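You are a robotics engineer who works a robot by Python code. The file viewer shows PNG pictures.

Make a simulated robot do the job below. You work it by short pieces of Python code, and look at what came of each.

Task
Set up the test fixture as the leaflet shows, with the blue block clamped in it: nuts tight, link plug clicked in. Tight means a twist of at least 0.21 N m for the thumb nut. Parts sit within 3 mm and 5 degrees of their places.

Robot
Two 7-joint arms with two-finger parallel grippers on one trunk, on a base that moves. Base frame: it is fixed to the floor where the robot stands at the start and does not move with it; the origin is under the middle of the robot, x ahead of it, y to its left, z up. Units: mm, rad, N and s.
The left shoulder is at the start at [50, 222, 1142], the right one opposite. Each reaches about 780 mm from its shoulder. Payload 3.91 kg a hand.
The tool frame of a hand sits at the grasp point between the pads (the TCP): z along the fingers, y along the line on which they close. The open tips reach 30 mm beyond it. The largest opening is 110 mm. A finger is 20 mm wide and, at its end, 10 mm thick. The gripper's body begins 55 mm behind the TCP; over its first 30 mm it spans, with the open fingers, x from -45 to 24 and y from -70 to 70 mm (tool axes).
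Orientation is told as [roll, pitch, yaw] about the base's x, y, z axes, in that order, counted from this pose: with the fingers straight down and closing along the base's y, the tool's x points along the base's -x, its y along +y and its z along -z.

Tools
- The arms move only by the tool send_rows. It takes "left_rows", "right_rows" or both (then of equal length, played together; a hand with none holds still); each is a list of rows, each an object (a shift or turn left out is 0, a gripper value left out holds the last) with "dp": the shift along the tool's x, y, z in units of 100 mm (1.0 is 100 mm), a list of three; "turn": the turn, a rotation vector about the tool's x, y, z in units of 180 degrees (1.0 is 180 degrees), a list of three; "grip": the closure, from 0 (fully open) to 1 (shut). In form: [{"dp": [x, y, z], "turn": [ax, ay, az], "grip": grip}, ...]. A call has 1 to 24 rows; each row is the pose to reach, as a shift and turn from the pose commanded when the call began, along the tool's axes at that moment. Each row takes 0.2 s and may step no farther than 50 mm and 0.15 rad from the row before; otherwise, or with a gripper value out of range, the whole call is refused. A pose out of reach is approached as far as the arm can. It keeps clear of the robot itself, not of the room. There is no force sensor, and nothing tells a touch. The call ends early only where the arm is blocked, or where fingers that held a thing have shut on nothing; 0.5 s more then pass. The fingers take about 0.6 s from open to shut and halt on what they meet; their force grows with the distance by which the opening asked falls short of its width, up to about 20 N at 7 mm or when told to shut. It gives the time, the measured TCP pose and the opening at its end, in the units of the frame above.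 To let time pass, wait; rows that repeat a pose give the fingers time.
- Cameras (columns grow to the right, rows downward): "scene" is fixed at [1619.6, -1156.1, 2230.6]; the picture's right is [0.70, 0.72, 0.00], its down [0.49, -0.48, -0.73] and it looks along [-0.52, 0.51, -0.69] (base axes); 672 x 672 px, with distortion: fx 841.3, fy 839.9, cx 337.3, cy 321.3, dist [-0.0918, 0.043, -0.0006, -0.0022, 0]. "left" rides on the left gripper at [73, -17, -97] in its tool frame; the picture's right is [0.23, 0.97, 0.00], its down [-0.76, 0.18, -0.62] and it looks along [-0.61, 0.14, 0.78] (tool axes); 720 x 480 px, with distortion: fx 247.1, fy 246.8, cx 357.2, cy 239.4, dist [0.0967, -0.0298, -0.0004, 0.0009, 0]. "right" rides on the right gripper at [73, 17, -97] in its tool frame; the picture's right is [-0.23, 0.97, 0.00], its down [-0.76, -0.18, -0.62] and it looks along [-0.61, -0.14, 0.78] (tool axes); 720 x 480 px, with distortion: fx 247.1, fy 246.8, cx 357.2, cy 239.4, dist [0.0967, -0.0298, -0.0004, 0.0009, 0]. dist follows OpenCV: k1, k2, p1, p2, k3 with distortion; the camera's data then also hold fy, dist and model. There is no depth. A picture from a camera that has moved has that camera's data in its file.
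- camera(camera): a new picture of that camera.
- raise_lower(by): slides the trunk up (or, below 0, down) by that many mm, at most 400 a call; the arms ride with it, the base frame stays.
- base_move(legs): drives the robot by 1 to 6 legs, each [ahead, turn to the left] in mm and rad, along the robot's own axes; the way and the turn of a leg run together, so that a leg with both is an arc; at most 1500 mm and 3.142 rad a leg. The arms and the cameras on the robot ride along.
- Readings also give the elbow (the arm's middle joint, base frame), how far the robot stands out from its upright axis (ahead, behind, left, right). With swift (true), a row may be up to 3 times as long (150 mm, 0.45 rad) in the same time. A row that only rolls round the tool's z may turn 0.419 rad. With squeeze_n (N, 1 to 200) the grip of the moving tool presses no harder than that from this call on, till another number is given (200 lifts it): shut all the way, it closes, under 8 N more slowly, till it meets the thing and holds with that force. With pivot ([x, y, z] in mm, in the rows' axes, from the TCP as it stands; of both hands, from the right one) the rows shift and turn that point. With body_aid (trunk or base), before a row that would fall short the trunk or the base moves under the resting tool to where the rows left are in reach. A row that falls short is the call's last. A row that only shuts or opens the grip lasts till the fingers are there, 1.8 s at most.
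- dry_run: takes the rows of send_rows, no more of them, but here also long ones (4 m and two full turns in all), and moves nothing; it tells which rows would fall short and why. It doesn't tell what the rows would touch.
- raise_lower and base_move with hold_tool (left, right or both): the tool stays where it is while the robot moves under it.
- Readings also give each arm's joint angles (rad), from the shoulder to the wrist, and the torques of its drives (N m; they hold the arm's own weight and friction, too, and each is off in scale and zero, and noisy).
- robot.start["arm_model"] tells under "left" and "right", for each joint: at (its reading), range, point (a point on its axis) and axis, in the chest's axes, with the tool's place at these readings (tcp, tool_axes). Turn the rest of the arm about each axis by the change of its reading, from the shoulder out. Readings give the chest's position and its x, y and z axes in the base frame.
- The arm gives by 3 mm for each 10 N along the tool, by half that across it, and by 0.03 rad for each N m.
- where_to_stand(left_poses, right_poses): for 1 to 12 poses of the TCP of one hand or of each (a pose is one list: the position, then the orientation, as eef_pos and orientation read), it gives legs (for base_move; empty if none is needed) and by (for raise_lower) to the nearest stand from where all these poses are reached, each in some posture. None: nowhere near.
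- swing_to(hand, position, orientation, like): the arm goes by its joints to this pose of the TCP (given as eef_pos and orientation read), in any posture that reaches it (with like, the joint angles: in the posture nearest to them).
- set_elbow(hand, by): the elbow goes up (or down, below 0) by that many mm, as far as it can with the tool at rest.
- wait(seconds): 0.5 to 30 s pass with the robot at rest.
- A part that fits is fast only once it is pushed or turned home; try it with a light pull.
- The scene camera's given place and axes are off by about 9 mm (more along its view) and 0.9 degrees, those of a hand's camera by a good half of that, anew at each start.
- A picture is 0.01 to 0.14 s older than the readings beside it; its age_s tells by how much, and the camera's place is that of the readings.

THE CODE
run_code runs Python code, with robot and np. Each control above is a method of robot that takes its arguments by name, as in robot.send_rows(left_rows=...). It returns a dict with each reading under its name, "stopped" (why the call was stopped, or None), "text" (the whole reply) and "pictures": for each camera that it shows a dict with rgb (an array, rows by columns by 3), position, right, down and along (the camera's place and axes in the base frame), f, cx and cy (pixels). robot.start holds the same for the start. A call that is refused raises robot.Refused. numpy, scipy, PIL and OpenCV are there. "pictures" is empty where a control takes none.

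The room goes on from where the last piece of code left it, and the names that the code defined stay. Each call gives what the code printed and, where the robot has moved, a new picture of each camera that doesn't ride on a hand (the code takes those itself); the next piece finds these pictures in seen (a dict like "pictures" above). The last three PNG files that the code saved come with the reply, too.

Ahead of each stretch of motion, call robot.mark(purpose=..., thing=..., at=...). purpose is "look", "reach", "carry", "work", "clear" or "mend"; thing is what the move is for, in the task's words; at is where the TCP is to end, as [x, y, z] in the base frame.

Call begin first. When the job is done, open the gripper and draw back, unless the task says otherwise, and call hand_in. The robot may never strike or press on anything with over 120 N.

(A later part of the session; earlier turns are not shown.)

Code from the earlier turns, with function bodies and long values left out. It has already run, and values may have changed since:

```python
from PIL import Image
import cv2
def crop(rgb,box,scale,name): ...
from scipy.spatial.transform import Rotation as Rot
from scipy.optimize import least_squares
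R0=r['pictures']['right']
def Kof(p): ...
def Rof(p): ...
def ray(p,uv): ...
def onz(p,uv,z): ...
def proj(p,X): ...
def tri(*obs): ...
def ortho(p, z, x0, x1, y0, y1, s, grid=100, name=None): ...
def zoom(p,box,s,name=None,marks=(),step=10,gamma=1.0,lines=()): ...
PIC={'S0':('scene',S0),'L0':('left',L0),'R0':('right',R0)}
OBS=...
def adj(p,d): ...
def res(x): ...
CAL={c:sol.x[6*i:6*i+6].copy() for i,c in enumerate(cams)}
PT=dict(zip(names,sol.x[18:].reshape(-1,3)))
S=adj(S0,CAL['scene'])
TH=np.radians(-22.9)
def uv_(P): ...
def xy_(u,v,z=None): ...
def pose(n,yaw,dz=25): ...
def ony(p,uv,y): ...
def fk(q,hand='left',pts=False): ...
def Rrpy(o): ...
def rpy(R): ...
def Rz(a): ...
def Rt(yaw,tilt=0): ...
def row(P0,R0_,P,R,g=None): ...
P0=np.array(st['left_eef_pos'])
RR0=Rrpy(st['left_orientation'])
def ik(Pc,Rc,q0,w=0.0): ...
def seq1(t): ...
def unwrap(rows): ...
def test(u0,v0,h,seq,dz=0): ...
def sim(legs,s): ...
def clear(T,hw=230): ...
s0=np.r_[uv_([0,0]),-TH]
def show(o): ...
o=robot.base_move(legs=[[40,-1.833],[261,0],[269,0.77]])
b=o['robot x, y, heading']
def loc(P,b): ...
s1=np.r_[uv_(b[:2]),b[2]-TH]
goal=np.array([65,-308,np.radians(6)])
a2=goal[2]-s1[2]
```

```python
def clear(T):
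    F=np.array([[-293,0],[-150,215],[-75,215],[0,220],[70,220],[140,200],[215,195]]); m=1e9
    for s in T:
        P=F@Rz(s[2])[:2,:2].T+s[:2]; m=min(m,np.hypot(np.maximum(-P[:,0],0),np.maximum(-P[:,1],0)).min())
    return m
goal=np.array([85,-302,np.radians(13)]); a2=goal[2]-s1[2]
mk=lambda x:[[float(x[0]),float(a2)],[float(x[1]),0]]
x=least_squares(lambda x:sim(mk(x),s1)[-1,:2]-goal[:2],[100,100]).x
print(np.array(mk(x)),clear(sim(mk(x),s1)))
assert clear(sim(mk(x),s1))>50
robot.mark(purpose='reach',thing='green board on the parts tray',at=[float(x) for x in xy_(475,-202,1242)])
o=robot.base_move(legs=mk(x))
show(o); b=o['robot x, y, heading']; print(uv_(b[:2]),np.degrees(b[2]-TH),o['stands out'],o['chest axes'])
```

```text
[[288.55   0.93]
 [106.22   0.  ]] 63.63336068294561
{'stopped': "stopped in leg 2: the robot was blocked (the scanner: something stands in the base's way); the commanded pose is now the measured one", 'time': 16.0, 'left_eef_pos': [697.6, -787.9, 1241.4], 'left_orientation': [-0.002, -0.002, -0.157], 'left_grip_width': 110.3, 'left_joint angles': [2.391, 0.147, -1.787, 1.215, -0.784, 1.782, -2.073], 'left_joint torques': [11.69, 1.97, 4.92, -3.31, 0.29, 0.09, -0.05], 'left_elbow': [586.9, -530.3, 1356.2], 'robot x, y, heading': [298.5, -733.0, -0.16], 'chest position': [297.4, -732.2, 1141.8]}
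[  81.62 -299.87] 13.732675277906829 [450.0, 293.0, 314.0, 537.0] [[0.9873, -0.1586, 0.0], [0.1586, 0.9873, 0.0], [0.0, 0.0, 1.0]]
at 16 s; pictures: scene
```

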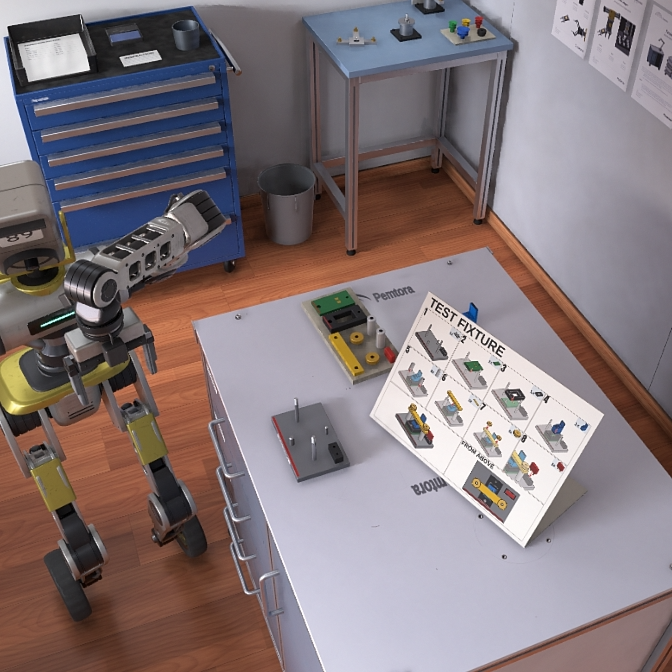

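```python
from scipy.spatial.transform import Slerp
CMD={'P':np.array(o['left_eef_pos'],float),'R':Rrpy(o['left_orientation']),'g':0.0}; LAST={'o':o}; LOG=[]
def gw(w): return 1-w/110.
def plan(wps,v=45,w=0.14,blend=40,ease=True):
    # wps: list of (P,R[,opening]); corners are rounded; returns list of (P,R,g)
    K=[(CMD['P'],CMD['R'],CMD['g'])]
    for x in wps: K.append((np.array(x[0],float),x[1] if len(x)>1 and x[1] is not None else K[-1][1],gw(x[2]) if len(x)>2 and x[2] is not None else K[-1][2]))
    rv=np.array([r_['turn'] for r_ in unwrap([row(K[0][0],K[0][1],k[0],k[1]) for k in K])])*np.pi
    Q=np.c_[[k[0] for k in K],np.arange(len(K)),[k[2] for k in K]]
    sl=Slerp(np.arange(len(K)),Rot.from_matrix([k[1] for k in K]))
    pts=[Q[0]]
    def line(a,b): return [a+(b-a)*t for t in np.linspace(0,1,60)[1:]]
    for i in range(1,len(Q)-1):
        l0=np.linalg.norm(Q[i,:3]-Q[i-1,:3]); l1=np.linalg.norm(Q[i+1,:3]-Q[i,:3]); bl=blend[i-1] if hasattr(blend,'__len__') else blend
        b0,b1=bl if hasattr(bl,'__len__') else (bl,bl)
        a=Q[i]+(Q[i-1]-Q[i])*min(.5,b0/max(l0,1e-6)); c=Q[i]+(Q[i+1]-Q[i])*min(.5,b1/max(l1,1e-6))
        pts+=line(pts[-1],a); pts+=[(1-t)**2*a+2*t*(1-t)*Q[i]+t*t*c for t in np.linspace(0,1,40)[1:]]
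    pts+=line(pts[-1],Q[-1]); pts=np.array(pts); pts[:,3]=np.clip(pts[:,3],0,len(K)-1)
    Rs=sl(pts[:,3]); da=(Rs[:-1].inv()*Rs[1:]).magnitude(); dl=np.linalg.norm(np.diff(pts[:,:3],axis=0),axis=1)
    s=np.r_[0,np.cumsum(np.maximum(np.maximum(dl/v,da/w),1e-9))]
    n=max(1,int(np.ceil(s[-1]+(1.4 if ease and s[-1]>2.5 else 0)-1e-6)))
    wt=np.ones(n)
    if ease and s[-1]>2.5: wt[0]=.5; wt[-1]=.35; wt[-2]=.75
    t=np.cumsum(wt)/wt.sum()*s[-1]
    Z=np.array([np.interp(t,s,pts[:,j]) for j in range(5)]).T
    return [(z[:3],sl(z[3]).as_matrix(),z[4]) for z in Z]
def rows_of(path): return unwrap([row(CMD['P'],CMD['R'],P,R,g) for P,R,g in path])
def dry(path):
    idx=np.unique(np.round(np.linspace(0,len(path)-1,min(24,len(path)))).astype(int))
    return robot.dry_run(left_rows=rows_of([path[i] for i in idx]))['text']
def run(path,check=True,quiet=False,**kw):
    if check:
        t=dry(path)
        if 'every row' not in t: raise RuntimeError(t)
    nch=int(np.ceil(len(path)/24))
    for ch in np.array_split(np.arange(len(path)),nch):
        part=[path[i] for i in ch]
        o=robot.send_rows(left_rows=rows_of(part),**kw); LAST['o']=o
        CMD['P'],CMD['R'],CMD['g']=np.array(part[-1][0]),part[-1][1],part[-1][2]
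        LOG.append((dict(CMD),{k:v for k,v in o.items() if k!='pictures'}))
        if o['stopped']:
            print('STOPPED',o['stopped']); CMD['P']=np.array(o['left_eef_pos'],float); CMD['R']=Rrpy(o['left_orientation']); show(o); raise RuntimeError('stopped')
    if not quiet: stat()
    return o
def stat():
    o=LAST['o']; e=np.array(o['left_eef_pos'])-CMD['P']; er=Rot.from_matrix(Rrpy(o['left_orientation'])@CMD['R'].T).as_rotvec()
    print('t',o['time'],'pos',np.array(o['left_eef_pos']),'err',e,'rot(mrad)',np.round(er*1000),'w',o['left_grip_width'],'q',np.array(o['left_joint angles']),'tau',np.array(o['left_joint torques']),'chest',o['chest position'])
def snap(name):
    p=robot.camera(camera='left')['pictures']['left']; p['tcp']=np.array(LAST['o']['left_eef_pos'],float); p['R']=Rrpy(LAST['o']['left_orientation']); p['w']=LAST['o']['left_grip_width']; p['cmd']=dict(CMD); p['q']=np.array(LAST['o']['left_joint angles'])
    PIC[name]=('left',p); return p
def mark(purpose,thing,at): robot.mark(purpose=purpose,thing=thing,at=[float(x) for x in at])
TT=np.arctan2(*(PT['b2']-PT['b1'])[[1,0]]); print(np.degrees(TT))
gc=(PT['gb']+PT['gs'])/2
pa=plan([(xy_(390,95,1075),Rt(TH+2.0)),(np.r_[gc[:2],1000],Rt(TT+np.pi)),(np.r_[gc[:2],917],)])
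print(len(pa),dry(pa))
p=snap('L1'); Image.fromarray(p['rgb']).save('a.png'); print(p['position'],p['tcp']+p['R']@[73,-17,-97], p['R'].T@Rof(p))
```

```text
-17.90812129125125
25 every row is in reach
[ 622.2 -792.5 1338.1] [ 622.68 -793.05 1338.29] [[ 0.23 -0.76 -0.61]
 [ 0.97  0.18  0.14]
 [-0.   -0.62  0.78]]
at 16 s; pictures: scene, a.png
```

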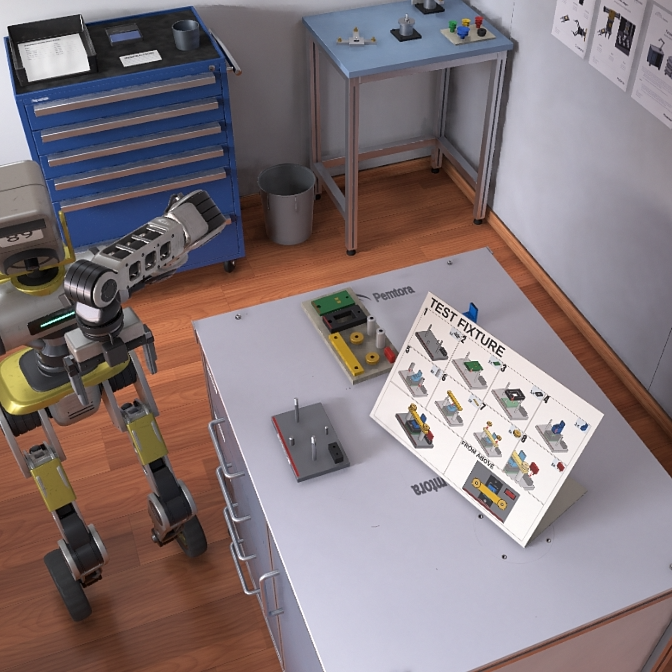

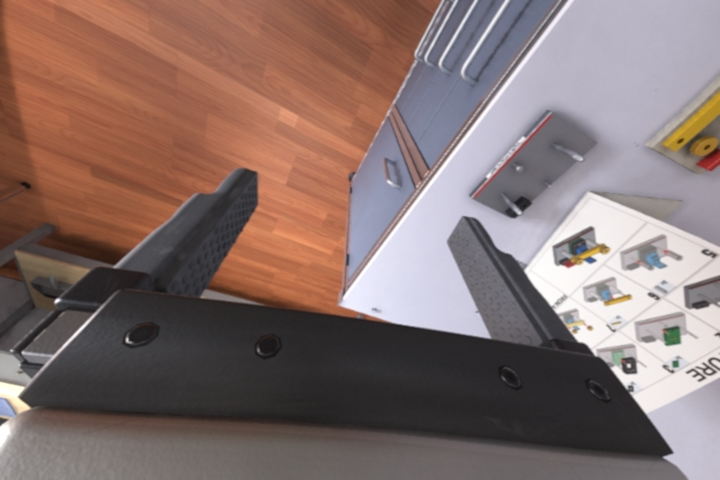

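```python
mark('reach','green board',np.r_[gc[:2],917])
run(plan([(xy_(425,105,1045),Rt(TH+1.8))]))
p=snap('L2'); zoom(p,(0,0,720,480),2,'a.png',step=50); zoom(p,(200,60,560,330),4,'b.png',step=20);
```

```text
t 19.1 pos [ 769.4 -493.6 1043.2] err [-2.96  0.05 -1.8 ] rot(mrad) [6. 2. 3.] w 110.3 q [ 2.23  1.04 -2.13  1.78 -1.26  1.54 -0.93] tau [10.94 -5.14  6.29 -1.14  0.16  0.16 -0.06] chest [297.3, -732.2, 1142.0]
at 19 s; pictures: scene, a.png, b.png
```

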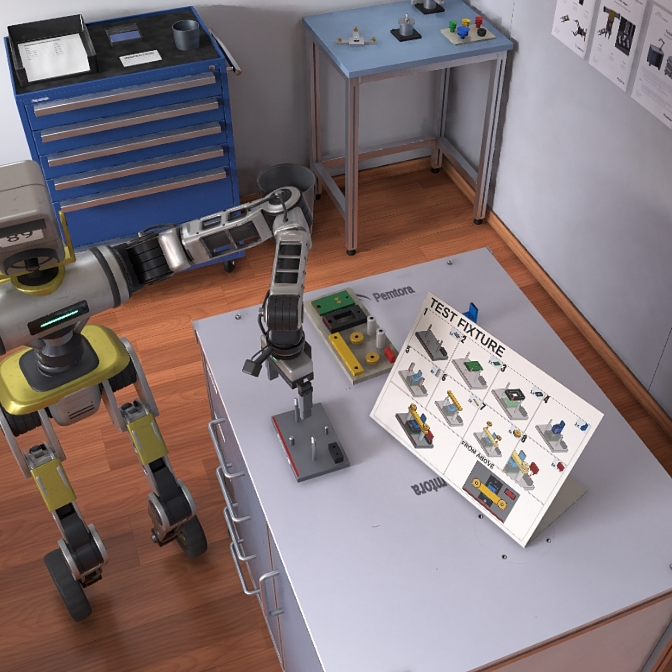

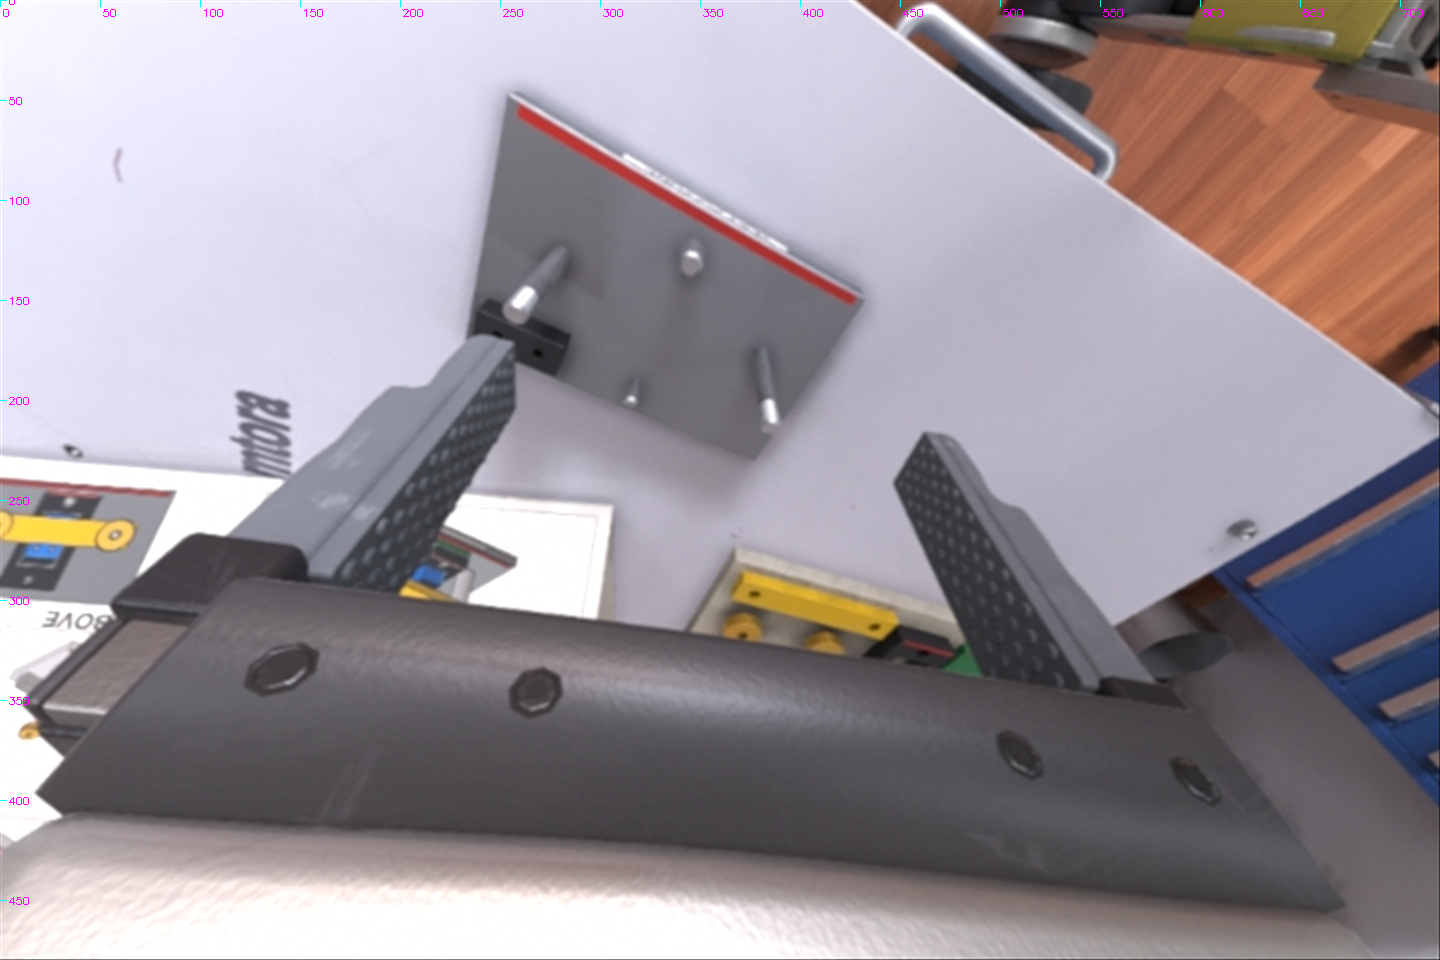

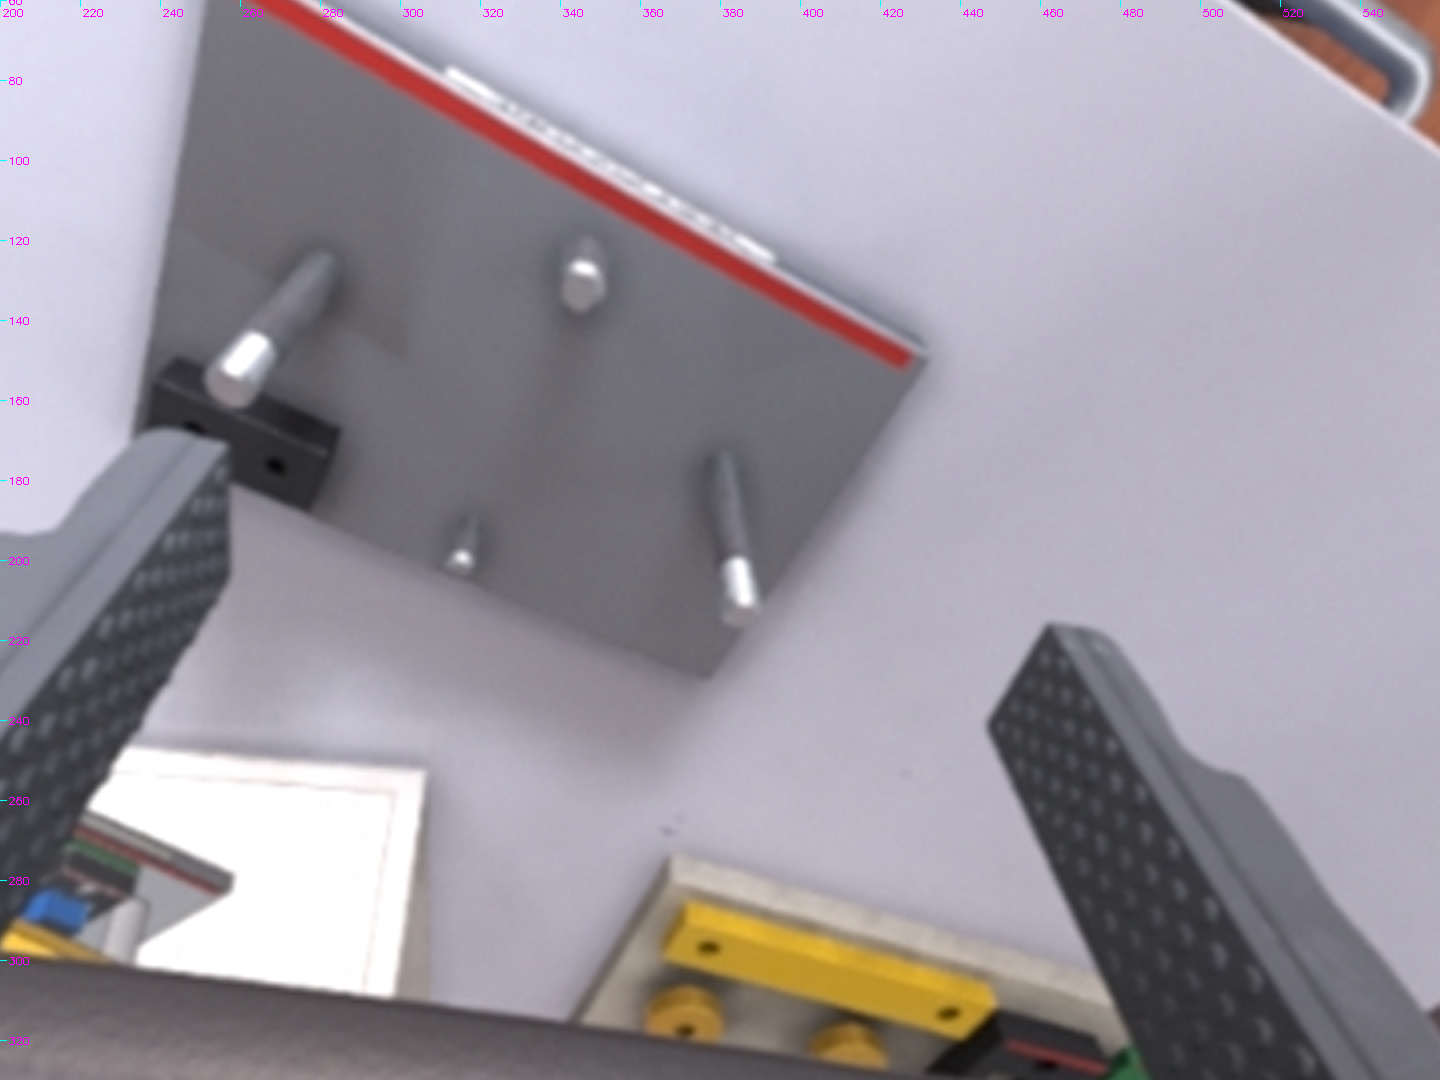

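```python
run(plan([(xy_(235,270,1020),Rt(TT+np.pi-.25))]))
p=snap('L3'); zoom(p,(0,0,720,480),2,'a.png',step=50)
run(plan([(np.r_[gc[:2],965],Rt(TT+np.pi))]))
p=snap('L4'); zoom(p,(0,0,720,480),2,'b.png',step=50);
```

```text
t 21.6 pos [ 659.5 -267.8 1020.5] err [-2.04 -0.08  0.5 ] rot(mrad) [4. 0. 4.] w 110.3 q [ 2.24  1.8  -1.88  1.86 -1.62  1.94 -0.33] tau [ 3.95 -6.97  6.42  0.43  0.33 -0.01 -0.17] chest [297.5, -732.3, 1141.5]
t 23.2 pos [ 536.3 -152.6  962.6] err [ 2.13  3.25 -2.4 ] rot(mrad) [-5. -4.  4.] w 110.3 q [ 1.68  2.21 -1.57  1.78 -1.61  1.67 -0.58] tau [-1.33 -1.93  6.84  0.72  0.13  0.06 -0.06] chest [297.2, -732.7, 1142.2]
at 23 s; pictures: scene, a.png, b.png
```

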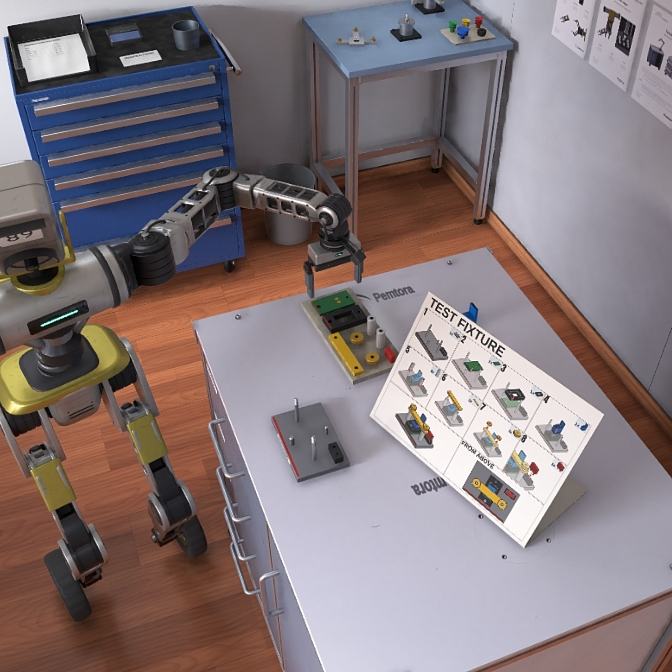

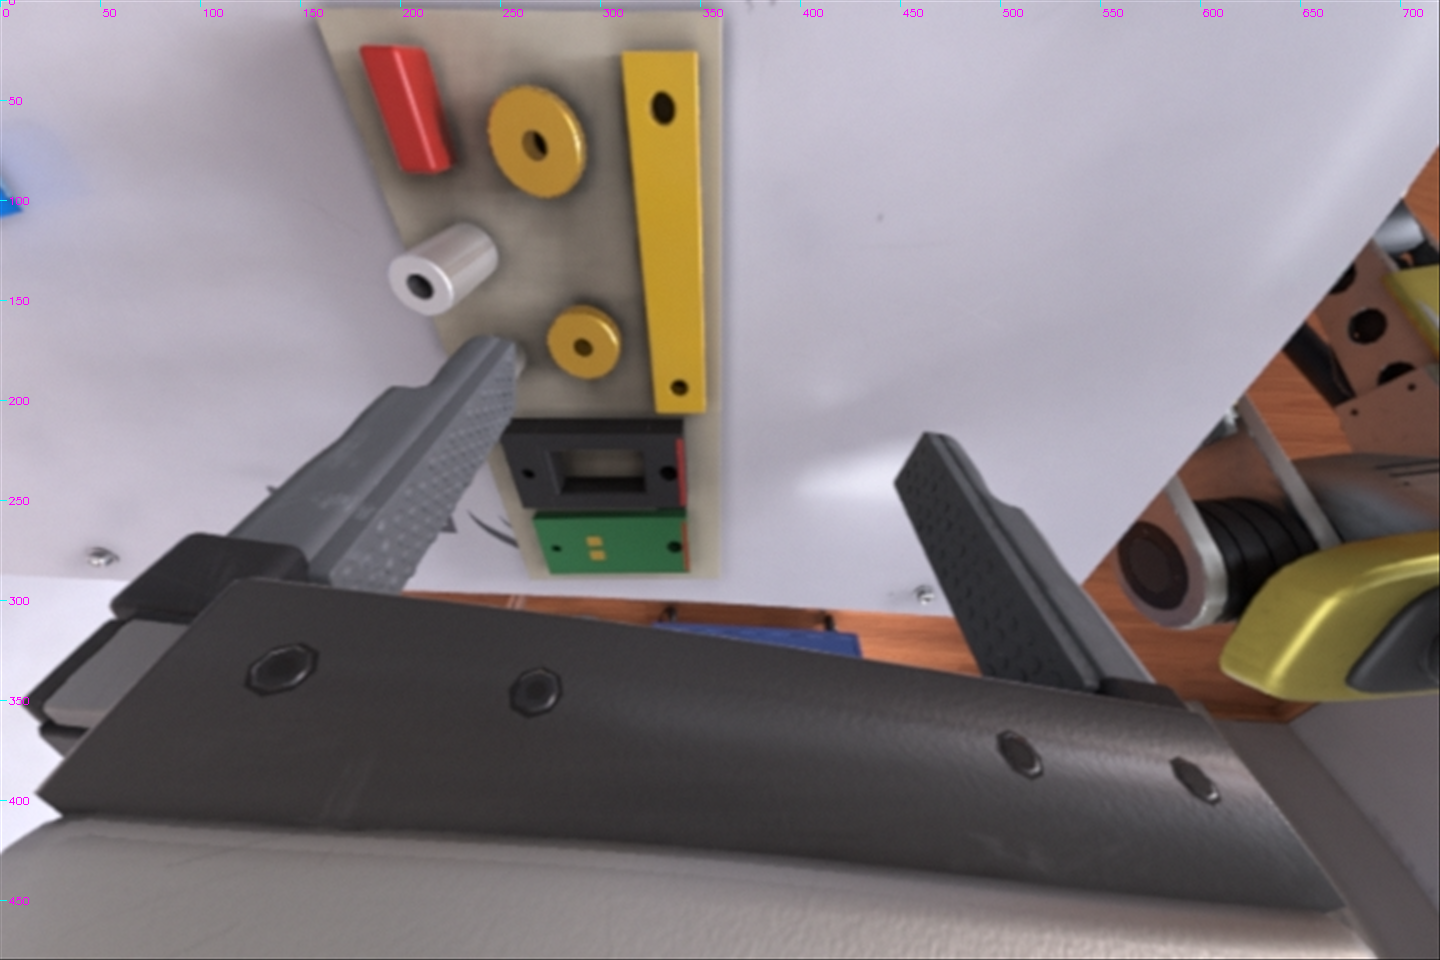

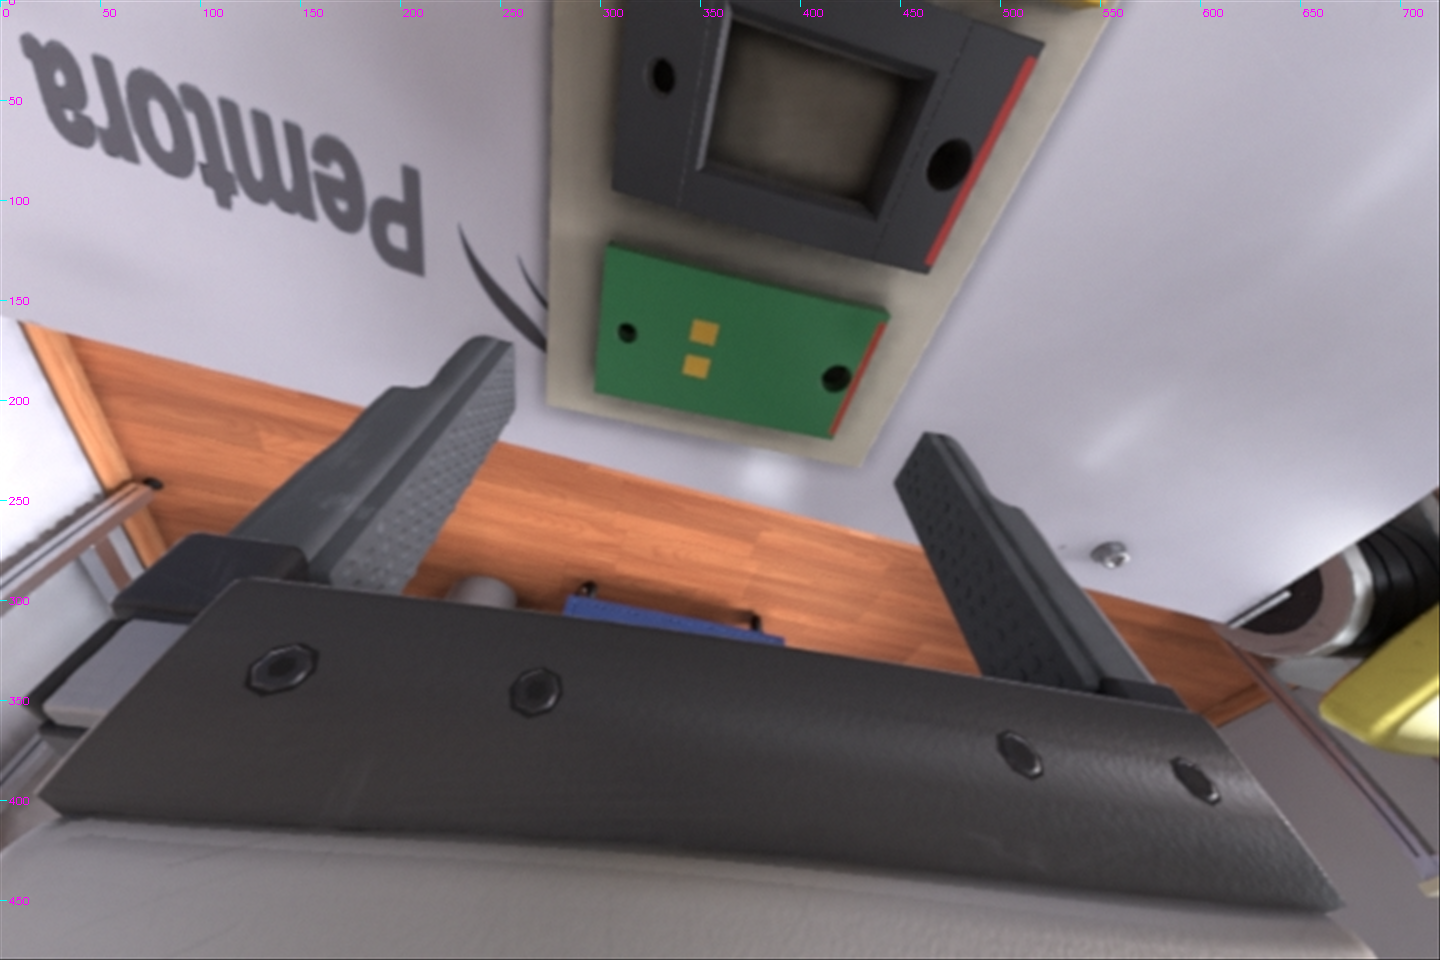

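```python
c=robot.camera(camera='left'); print(c.keys())
for k in ('L1','L2','L3','L4'):
    p=PIC[k][1]; print(k,p['R'].T@(p['position']-p['tcp']),1000*Rot.from_matrix(p['R'].T@Rof(p)).as_rotvec(),p['age_s'],p['position'])
p=snap('L5'); print(p['R'].T@(p['position']-p['tcp']),1000*Rot.from_matrix(p['R'].T@Rof(p)).as_rotvec(),p['age_s'],p['position'])
print(cv2.phaseCorrelate(PIC['L4'][1]['rgb'][:220,280:440,1].astype(np.float32),p['rgb'][:220,280:440,1].astype(np.float32)))
for cm,o_ in LOG:
    P,R=fk(o_['left_joint angles']); Rc=np.array(o_['chest axes']).T; print(Rc@P+o_['chest position'],o_['left_eef_pos'],cm['P'])
zoom(p,(210,0,550,260),4.5,'a.png',step=20); zoom(PIC['L3'][1],(150,0,390,300),4.5,'b.png',step=20);
```

```text
dict_keys(['stopped', 'text', 'taken', 'pictures'])
L1 [ 73.56 -16.53 -96.81] [-567.17 -449.04 1288.55] 0.024 [ 622.2 -792.5 1338.1]
L2 [ 70.99 -15.49 -96.37] [-565.57 -452.79 1287.84] 0.031 [ 773.  -566.8 1139.1]
L3 [ 74.82 -16.87 -96.6 ] [-566.95 -452.58 1288.8 ] 0.043 [ 731.9 -293.5 1117. ]
L4 [ 72.31 -16.63 -97.81] [-569.43 -453.93 1289.4 ] 0.034 [ 609.9 -158.2 1060.7]
[ 72.31 -16.63 -97.81] [-569.43 -453.93 1289.4 ] 0.034 [ 609.9 -158.2 1060.7]
((0.014352093223266138, 0.5357436130128264), 1.0058616646660699)
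[ 768.89 -492.08 1042.04] [769.4, -493.6, 1043.2] [ 772.36 -493.65 1045.  ]
[ 660.22 -267.31 1019.87] [659.5, -267.8, 1020.5] [ 661.54 -267.72 1020.  ]
[ 535.25 -152.15  963.69] [536.3, -152.6, 962.6] [ 534.17 -155.85  965.  ]
at 23 s; pictures: a.png, b.png
```

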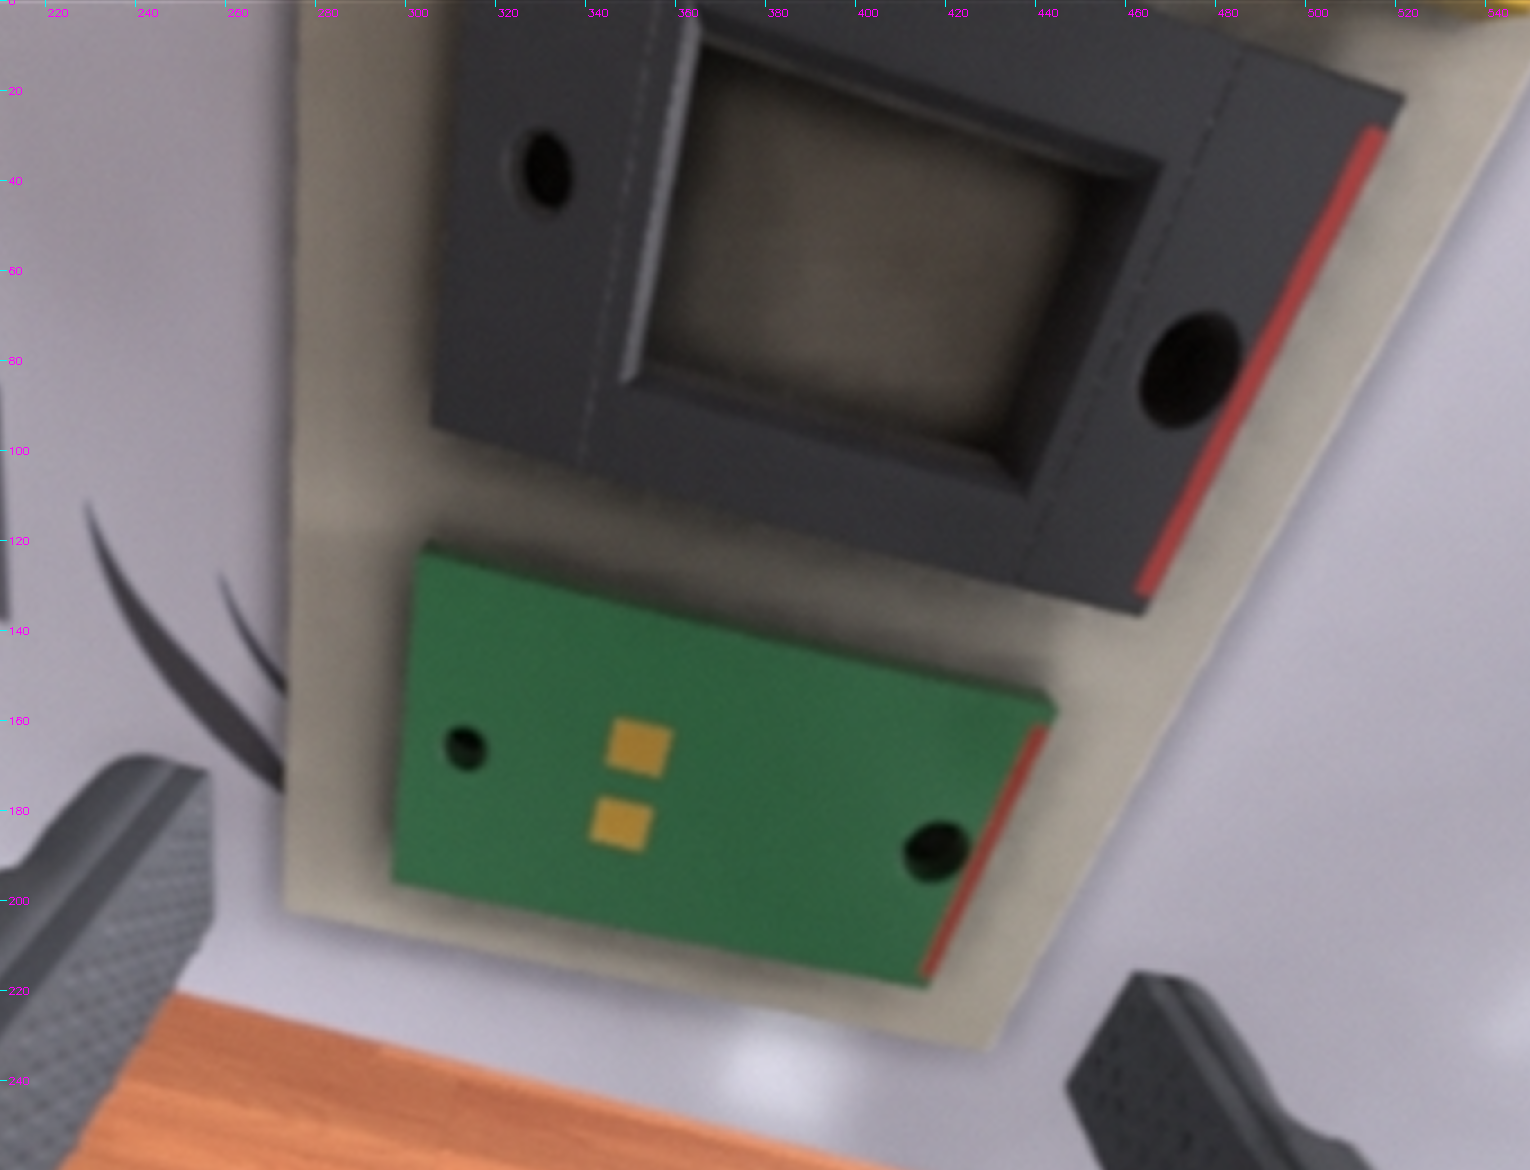

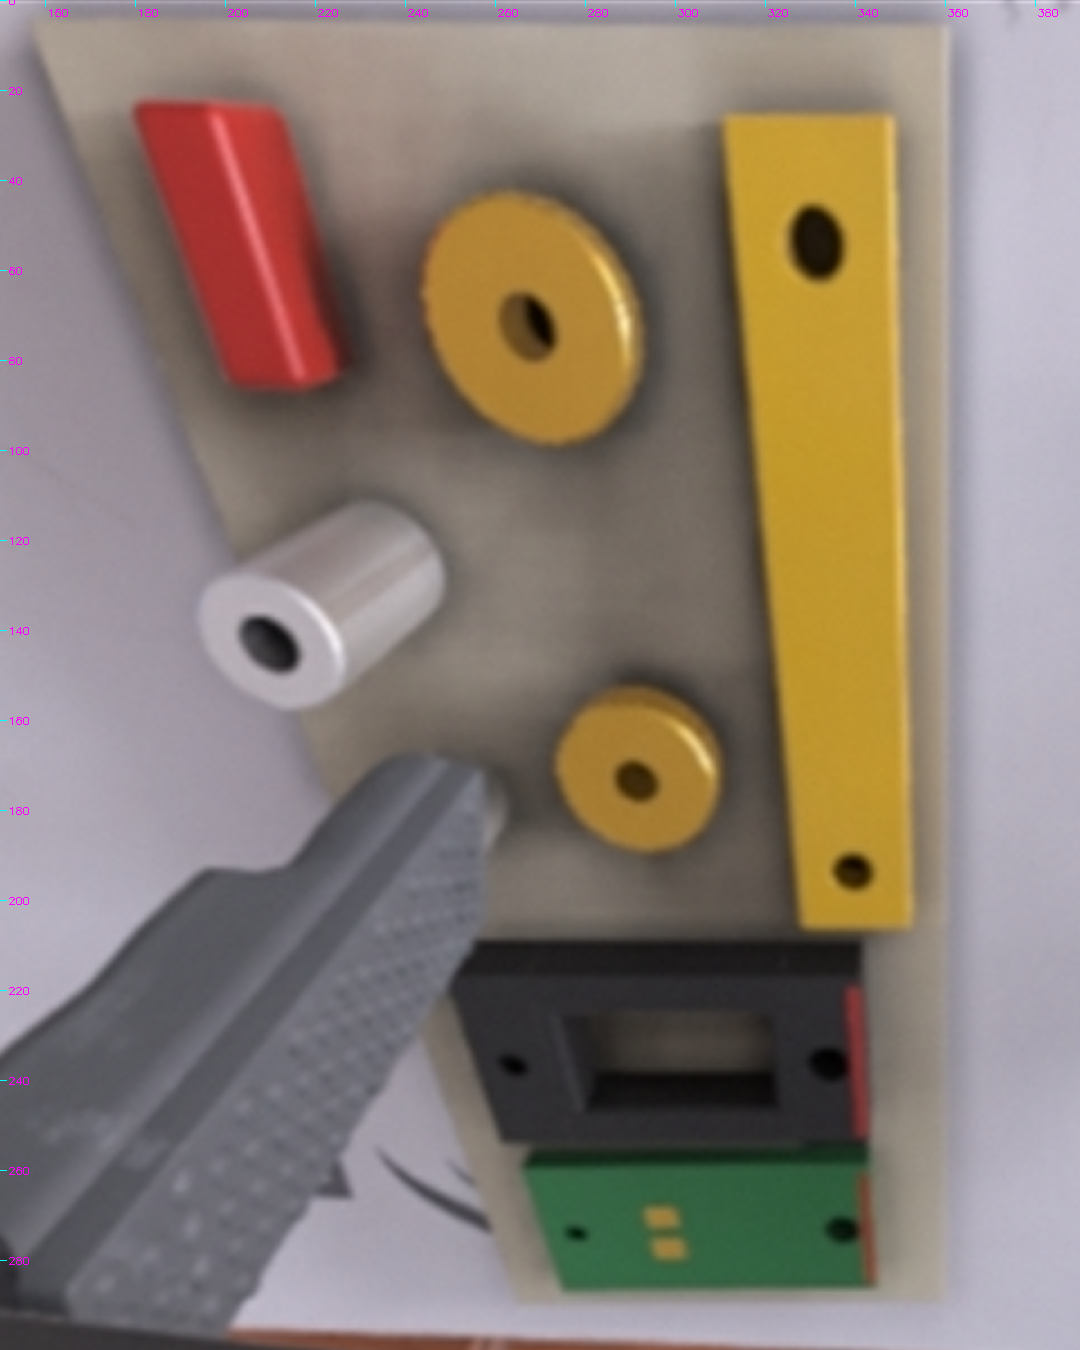

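```python
from scipy.ndimage import map_coordinates, gaussian_filter
MR=Rot.from_rotvec([-.5673,-.4521,1.2886]).as_matrix(); MP=np.array([73,-16.7,-97.])
PAR={}; PRI={}; FEAT={}; MEAS={}
def par(n,v,s=None):
    PAR[n]=np.atleast_1d(np.array(v,float))
    if s is not None: PRI[n]=(PAR[n].copy(),np.broadcast_to(np.array(s,float),PAR[n].shape).copy())
def addpic(k,sp=.8,sr=.002):
    c,p=PIC[k]
    if c=='left' and 'tcp' in p:
        Rc=Rof(p)@MR.T; Pc=p['position']-Rc@MP
        p['T0']=((Pc+p['tcp'])/2,Rot.from_matrix([Rc,p['R']]).mean().as_matrix())
    elif c=='left': Rc=Rof(p)@MR.T; p['T0']=(p['position']-Rc@MP,Rc)
    if c!='scene': par('d'+k,np.zeros(6),[sp]*3+[sr]*3)
    MEAS.setdefault(k,{})
def rod(v): return cv2.Rodrigues(np.array(v,float))[0]
def tool(k,Q=PAR):
    P,R=PIC[k][1]['T0']; d=Q['d'+k]; return P+d[:3],rod(d[3:])@R
def cam(k,Q=PAR):
    c,p=PIC[k]; q=dict(p)
    if c=='left':
        P,R=tool(k,Q); m=Q['mleft']; q['position']=P+R@(MP+m[:3]); R2=R@rod(m[3:])@MR
    else:
        d=Q['m'+c]+(Q['d'+k] if c!='scene' else 0); R=p.get('RR'); 
        if R is None: R=p['RR']=Rof(p)
        q['position']=p['position']+R@d[:3]; R2=R@rod(d[3:])
    q['right'],q['down'],q['along']=R2.T; q['RR']=R2; return q
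_Rof=Rof
def Rof(p,_f=_Rof): return p['RR'] if 'RR' in p else _f(p)
def objT(ob,k,Q=PAR):
    # instance name 'kind:tag'; tag starting with h = in hand (pose in tool frame)
    v=Q[ob]; R=Rz_(v[3]) if len(v)==4 else rod([v[4],v[5],0])@Rz_(v[3])
    if ob.split(':')[1][0]=='h':
        P,Rt_=tool(k,Q); B=HB[ob]; return P+Rt_@B@v[:3],Rt_@B@R
    return v[:3],R
HB={}
def Rz_(a): c,s=np.cos(a),np.sin(a); return np.array([[c,-s,0],[s,c,0],[0,0,1.]])
def world(ob,f,k,Q=PAR,q=None):
    P,R=objT(ob,k,Q); fn=FEAT[ob.split(':')[0]][f]
    if f[0]=='|':
        q=q or cam(k,Q); X=fn(Q,R.T@(q['position']-P))
    elif ob.startswith('fing'): X=fn(Q,PIC[k][1]['w'])
    else: X=fn(Q)
    return np.atleast_2d(X)@R.T+P
def picres(k,Q):
    q=cam(k,Q); M=MEAS[k]
    if not M: return np.zeros(0)
    X=np.vstack([world(ob,f,k,Q,q)[m[0]] for (ob,f),m in M.items()])
    uv=np.vstack([m[1] for m in M.values()]); n=np.vstack([m[2] for m in M.values()])
    return ((proj(q,X)-uv)*n).sum(1)
def pt(k,ob,f,uv,s=.5): MEAS[k][(ob,f)]=(np.array([0,0]),np.array([uv,uv],float),np.eye(2)/s)
class Spy(dict):
    def __getitem__(s,k): s.used.add(k); return dict.__getitem__(s,k)
def solve(pics=None,free=None,verbose=True):
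    pics=[k for k in (pics or MEAS) if MEAS[k]]; dep={}
    for k in pics: sp=Spy(PAR); sp.used=set(); picres(k,sp); dep[k]=sp.used
    free=free or sorted(set().union(*dep.values())); off=np.cumsum([0]+[len(PAR[n]) for n in free]); 
    def unpack(x): Q=dict(PAR); Q.update({n:x[off[i]:off[i+1]] for i,n in enumerate(free)}); return Q
    x=np.concatenate([PAR[n] for n in free]); mu=x.copy(); iw=np.full(len(x),1e-3)
    for i,n in enumerate(free):
        if n in PRI: mu[off[i]:off[i+1]]=PRI[n][0]; iw[off[i]:off[i+1]]=1/PRI[n][1]
    for it in range(10):
        Q=unpack(x); H=np.diag(iw**2); g=iw**2*(x-mu); rms={}
        for k in pics:
            r0=picres(k,Q); J=np.zeros((len(r0),len(x)))
            for i,n in enumerate(free):
                if n in dep[k]:
                    for j in range(len(Q[n])):
                        Q2=dict(Q); Q2[n]=Q[n].copy(); Q2[n][j]+=1e-5; J[:,off[i]+j]=(picres(k,Q2)-r0)/1e-5
            w=1/np.sqrt(1+(r0/1.5)**2) if it<4 else 1/(1+(r0/2.)**2); H+=J.T@(J*w[:,None]); g+=J.T@(w*r0); rms[k]=round(float(np.median(np.abs(r0))*1.48),2)
        dx=-np.linalg.solve(H,g); x=x+dx
        if it>=4 and dx@H@dx<.05: break
    PAR.update({n:v.copy() for n,v in unpack(x).items()}); sd=np.sqrt(np.diag(np.linalg.inv(H)))
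    SD.update({n:sd[off[i]:off[i+1]] for i,n in enumerate(free)})
    if verbose: print(rms)
SD={}
def pp(*ns):
    for n in ns: print(n,np.array2string(PAR[n],precision=4 if n[0] in 'dm' or ':' in n else 2),'+-',np.array2string(SD.get(n,np.zeros(1)),precision=3))
def seg(a,b,n=12,m=.08): t=np.linspace(m,1-m,n)[:,None]; return np.array(a,float)*(1-t)+np.array(b,float)*t
def circ(x,y,z,r,n=16): t=np.linspace(0,2*np.pi,n+1); return np.c_[x+r*np.cos(t),y+r*np.sin(t),np.full(n+1,z)]
def rect(F,pre,fn,n=12):
    # fn(Q)->(x0,x1,y0,y1,z)
    def mk(i):
        def f(Q):
            x0,x1,y0,y1,z=fn(Q); c=[(x0,y0,z),(x1,y0,z),(x1,y1,z),(x0,y1,z)]; return seg(c[i],c[(i+1)%4],n)
        return f
    for i,s in enumerate('FRBL'): F[pre+s]=mk(i)
    for s,(i,j) in dict(FL=(0,2),FR=(1,2),BR=(1,3),BL=(0,3)).items(): F['.'+pre+s]=(lambda Q,i=i,j=j:np.array([fn(Q)[i],fn(Q)[j],fn(Q)[4]]))
def hole(F,nm,fn,n=16):
    F[nm]=lambda Q:circ(*fn(Q),n); F['.'+nm]=lambda Q:np.array(fn(Q)[:3])
def cyl(F,nm,fn,n=8):
    # fn(Q)->(x,y,z0,z1,r)
    def mk(s):
        def f(Q,c):
            x,y,z0,z1,r=fn(Q); d=c[:2]-[x,y]; D=np.linalg.norm(d); a=np.arctan2(d[1],d[0])+s*np.arccos(min(1,r/D)); X=[x+r*np.cos(a),y+r*np.sin(a)]
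            return seg(X+[z0],X+[z1],n)
        return f
    F['|'+nm+'a']=mk(1); F['|'+nm+'b']=mk(-1)
par('mscene',np.zeros(6),[6,6,9,.01,.01,.01]); PAR['mscene']=CAL['scene'].copy(); par('mright',np.zeros(6),[3.3]*3+[.0055]*3); par('mleft',np.zeros(6),[3.3]*3+[.0055]*3)
par('pitch',[74,104],5)     # pin pitch, stud pitch
par('pl',[170,110,-37,-9,22,75],5)  # L,W,big pin y,stud y,pin h,stud h
par('so',[57,35,16,19,40,18],5)  # socket x,y,h,pitch,L,W
par('gr',[46,90,-37,5.3,3.3],5); par('ne',[46,90,-37,5.3,3.3],5); par('ba',[128,22,4.4],5); par('tr',[280,130],20); par('nu',[15,4],3); par('spc',[9,4.3],3); par('fi',[10],2)
F=FEAT['plate']={}; rect(F,'',lambda Q:(-Q['pl'][0]/2,Q['pl'][0]/2,-Q['pl'][1]/2,Q['pl'][1]/2,0),20)
F['.bp']=lambda Q:np.array([0,Q['pl'][2],Q['pl'][4]]); F['.sp']=lambda Q:np.array([0,Q['pl'][2]+Q['pitch'][0],Q['pl'][4]])
for i,s in ((1,-1),(2,1)):
    F['.st%d'%i]=lambda Q,s=s:np.array([s*Q['pitch'][1]/2,Q['pl'][3],Q['pl'][5]]); F['.sb%d'%i]=lambda Q,s=s:np.array([s*Q['pitch'][1]/2,Q['pl'][3],0])
    hole(F,'h%d'%i,lambda Q,s=s:(Q['so'][0]+s*Q['so'][3]/2,Q['so'][1],Q['so'][2],Q['soh'][0]),10)
par('soh',[2.4],1)
rect(F,'s',lambda Q:(Q['so'][0]-Q['so'][4]/2,Q['so'][0]+Q['so'][4]/2,Q['so'][1]-Q['so'][5]/2,Q['so'][1]+Q['so'][5]/2,Q['so'][2]),8)
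for kind,n in (('green','gr'),('nest','ne')):
    F=FEAT[kind]={}; rect(F,'',lambda Q,n=n:(-Q[n][0]/2,Q[n][0]/2,-Q[n][1]/2,Q[n][1]/2,0))
    hole(F,'b',lambda Q,n=n:(0,Q[n][2],0,Q[n][3])); hole(F,'s',lambda Q,n=n:(0,Q[n][2]+Q['pitch'][0],0,Q[n][4]))
F=FEAT['bar']={}; rect(F,'',lambda Q:(-Q['ba'][0]/2,Q['ba'][0]/2,-Q['ba'][1]/2,Q['ba'][1]/2,0)); hole(F,'1',lambda Q:(-Q['pitch'][1]/2,0,0,Q['ba'][2])); hole(F,'2',lambda Q:(Q['pitch'][1]/2,0,0,Q['ba'][2]))
F=FEAT['tray']={}; rect(F,'',lambda Q:(-Q['tr'][0]/2,Q['tr'][0]/2,-Q['tr'][1]/2,Q['tr'][1]/2,0),24)
for kind,n in (('nut','nu'),('spacer','spc')):
    F=FEAT[kind]={}; hole(F,'h',lambda Q,n=n:(0,0,0,Q[n][1])); hole(F,'o',lambda Q,n=n:(0,0,0,Q[n][0]),24)
FEAT['pt']={'.':lambda Q:np.zeros(3)}
FEAT['fing']={'.%d%d'%(a,b):(lambda Q,w,a=a,b=b:np.array([(2*a-1)*Q['fi'][0],(2*b-1)*w/2,30])) for a in (0,1) for b in (0,1)}
par('fing:h',np.zeros(4),[.1,.1,.3,.0005]); HB['fing:h']=np.eye(3)
par('plate:0',np.r_[(PT['pBL']+PT['pFR'])/2,TH]); par('green:0',np.r_[gc,TT]); par('nest:0',np.r_[(PT['nb']+PT['ns'])/2,TT]); par('bar:0',np.r_[(PT['b1']+PT['b2'])/2,TT])
par('tray:0',np.r_[(PT['tFL']+PT['tBL'])/2+Rz(TT)@[140,0,0],TT])
for ob,n in (('nut:1','n1'),('nut:2','n2'),('spacer:1','s1'),('spacer:2','s2'),('pt:scr1','scr1'),('pt:scr2','scr2')): par(ob,np.r_[PT[n],0],[100,100,100,1e-4])
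OBS['S0'].update(n2=(372,356.6),s2=(380.4,330.3),t1=(295.3,398.3),t2=(312.7,436.3),bpt=(291,436.9),spt=(325.9,426.1),h1=(333.7,446.3),h2=(336.7,453.3),pBR=(349.6,462.6),tFR=(352.9,380))
OBS['L2']=dict(pFL=(431.2,150),pBL=(377.2,229.8),pFR=(254.5,48),t1=(385.3,213),t2=(258,156.5),bpt=(345.5,133),spt=(315,201.7),h1=(268.8,176.3),b2=(377.2,296.8),b1=(437.2,313.3),n2=(371.2,317.3),scr1=(621.5,265))
OBS['L3']=dict(b2=(331.6,54),b1=(339.6,193.6),n2=(267.1,72.4),n1=(291.3,173.6),s2=(209.8,142.9),nb=(334,236.2),ns=(264,236.4),gb=(337.1,273.1),gs=(278,274),tFL=(359.8,289.3),tBL=(265.3,289.1),scr1=(462.5,298),scr2=(50,279),tFR=(361,5.2))
OBS['L4']=dict(ns=(330.2,37.8),nb=(474.7,82.2),gs=(313.6,166.2),gb=(418.2,189.3),tBL=(273.1,201.8),tFL=(430,233.3),scr1=(555.5,277.5))
MAP=dict(gb=('green:0','.b'),gs=('green:0','.s'),nb=('nest:0','.b'),ns=('nest:0','.s'),b1=('bar:0','.1'),b2=('bar:0','.2'),n1=('nut:1','.h'),n2=('nut:2','.h'),s1=('spacer:1','.h'),s2=('spacer:2','.h'),
 pFL=('plate:0','.FL'),pBL=('plate:0','.BL'),pFR=('plate:0','.FR'),pBR=('plate:0','.BR'),st1=('plate:0','.sb1'),st2=('plate:0','.sb2'),t1=('plate:0','.st1'),t2=('plate:0','.st2'),bpt=('plate:0','.bp'),spt=('plate:0','.sp'),h1=('plate:0','.h1'),h2=('plate:0','.h2'),
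 scr1=('pt:scr1','.'),scr2=('pt:scr2','.'),tFL=('tray:0','.FL'),tBL=('tray:0','.BL'),tFR=('tray:0','.FR'))
for k in OBS:
    addpic(k,*( (2,.004) if k in('L0','R0') else ()))
    for n,uv in OBS[k].items():
        if n in MAP: pt(k,*MAP[n],uv,1. if n[:3]=='scr' else .3 if n[0] in 'gnb' else .5)
for f,uv in (('.10',(256.2,171.8)),('.00',(257.6,204.9)),('.11',(462.4,215.8)),('.01',(446.9,241.1))): pt('L4','fing:h',f,uv,.7)
solve(); pp(*PAR)
```

```text
{'S0': 0.32, 'L0': 0.62, 'R0': 0.48, 'L2': 0.28, 'L3': 0.45, 'L4': 0.42}
mscene [-1.2362  0.7789  8.9135 -0.0012 -0.013   0.0001] +- [4.509 4.433 4.757 0.002 0.002 0.003]
mright [ 2.9664 -2.5088  4.1057  0.0009  0.0053 -0.001 ] +- [2.122 2.257 2.094 0.004 0.004 0.004]
mleft [-2.778  -2.1866  9.5024  0.0007  0.0035 -0.0046] +- [0.412 0.397 0.534 0.002 0.002 0.002]
pitch [ 73.95 103.86] +- [0.256 0.378]
pl [168.85 107.96 -37.48  -8.53  23.54  71.75] +- [0.717 0.563 0.428 0.417 0.928 0.864]
so [57.96 34.16 17.25 18.05 40.   18.  ] +- [0.788 0.777 1.357 1.516 5.    5.   ]
gr [ 46.   90.  -37.    5.3   3.3] +- [5. 5. 5. 5. 5.]
ne [ 46.   90.  -37.    5.3   3.3] +- [5. 5. 5. 5. 5.]
ba [128.   22.    4.4] +- [5. 5. 5.]
tr [279.22 129.6 ] +- [0.792 0.585]
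nu [15.  4.] +- [3. 3.]
spc [9.  4.3] +- [3. 3.]
fi [9.44] +- [0.216]
soh [2.4] +- [1.]
fing:h [ 0.0073 -0.0113 -0.1274 -0.    ] +- [0.099 0.099 0.298 0.   ]
plate:0 [ 796.3413 -468.5789  883.8653   -0.398 ] +- [0.698 0.719 1.103 0.003]
green:0 [ 535.0234 -156.9542  890.9969   -0.3077] +- [1.661 4.803 0.925 0.004]
nest:0 [ 596.6263 -178.1252  899.0657   -0.3176] +- [1.673 4.785 0.882 0.003]
bar:0 [ 676.9699 -252.2637  893.1233   -0.3194] +- [0.554 0.584 0.943 0.004]
tray:0 [ 630.0263 -189.3233  882.4803   -0.3188] +- [0.6   0.642 1.014 0.003]
nut:1 [ 661.7374 -203.7882  898.2669    0.    ] +- [0.623 0.676 1.075 0.   ]
nut:2 [ 730.9495 -223.0734  897.497     0.    ] +- [0.589 0.729 1.187 0.   ]
spacer:1 [ 665.1997 -160.1624  929.3433    0.    ] +- [1.233 1.036 1.323 0.   ]
spacer:2 [ 708.023  -174.1378  928.9635    0.    ] +- [0.743 1.778 2.619 0.   ]
pt:scr1 [ 402.5714 -338.7359  872.3823    0.    ] +- [1.013 0.93  1.255 0.   ]
pt:scr2 [616.708 172.921 871.086   0.   ] +- [1.424 2.025 1.838 0.   ]
dL0 [ 1.4213 -1.2397  1.5682  0.0013 -0.     -0.0021] +- [1.379 1.2   1.384 0.003 0.003 0.002]
dR0 [ 1.0896 -0.9215  1.5081  0.0005  0.0028 -0.0005] +- [1.772 1.794 1.767 0.003 0.003 0.003]
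dL2 [-0.2705 -0.8047 -0.0518 -0.001   0.0002  0.0007] +- [0.651 0.692 0.631 0.002 0.002 0.002]
dL3 [ 0.1089  0.2651 -0.0165  0.0008 -0.0004  0.0013] +- [0.534 0.524 0.586 0.002 0.002 0.002]
dL4 [-0.0949  0.563   0.1583 -0.0001  0.0005 -0.0004] +- [0.582 0.601 0.596 0.002 0.002 0.002]
at 23 s; pictures: none, as the robot has not moved
```

```python
def ssnap(name):
    p=robot.camera(camera='scene')['pictures']['scene']; PIC[name]=('scene',p); addpic(name); return p
ssnap('S4')
P,R=tool('L4'); q=cam('S4')
def fingerlines(P,R,w,zt=30,hw=10):
    Ls=[]
    for s in (-1,1):
        for y in (w/2,w/2+10):
            Ls.append(np.array([[-hw,s*y,-20],[-hw,s*y,zt],[hw,s*y,zt],[hw,s*y,-20]])@R.T+P)
        Ls.append(np.array([[hw,s*w/2,zt],[hw,s*(w/2+10),zt]])@R.T+P)
    return Ls
a=zoom(q,(295,245,375,305),10,gamma=.7); b=zoom(q,(295,245,375,305),10,gamma=.7,lines=[proj(q,L) for L in fingerlines(P,R,110.3)])
Image.fromarray(np.hstack([a,b])).save('a.png')
q=cam('L4')
a=zoom(q,(100,150,280,310),4.5,gamma=.7,step=20); b=zoom(q,(430,200,610,360),4.5,gamma=.7,step=20)
c=zoom(q,(100,150,280,310),4.5,gamma=.7,step=20,lines=[proj(q,L) for L in fingerlines(P,R,110.3)]); d=zoom(q,(430,200,610,360),4.5,gamma=.7,step=20,lines=[proj(q,L) for L in fingerlines(P,R,110.3)])
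Image.fromarray(np.vstack([np.hstack([a,b]),np.hstack([c,d])])).save('b.png')
a=zoom(R0,(200,200,290,280),8,gamma=.7); b=zoom(R0,(440,155,530,235),8,gamma=.7)
Image.fromarray(np.hstack([a,b])).save('c.png')
```

```text
at 23 s; pictures: a.png, b.png, c.png
```

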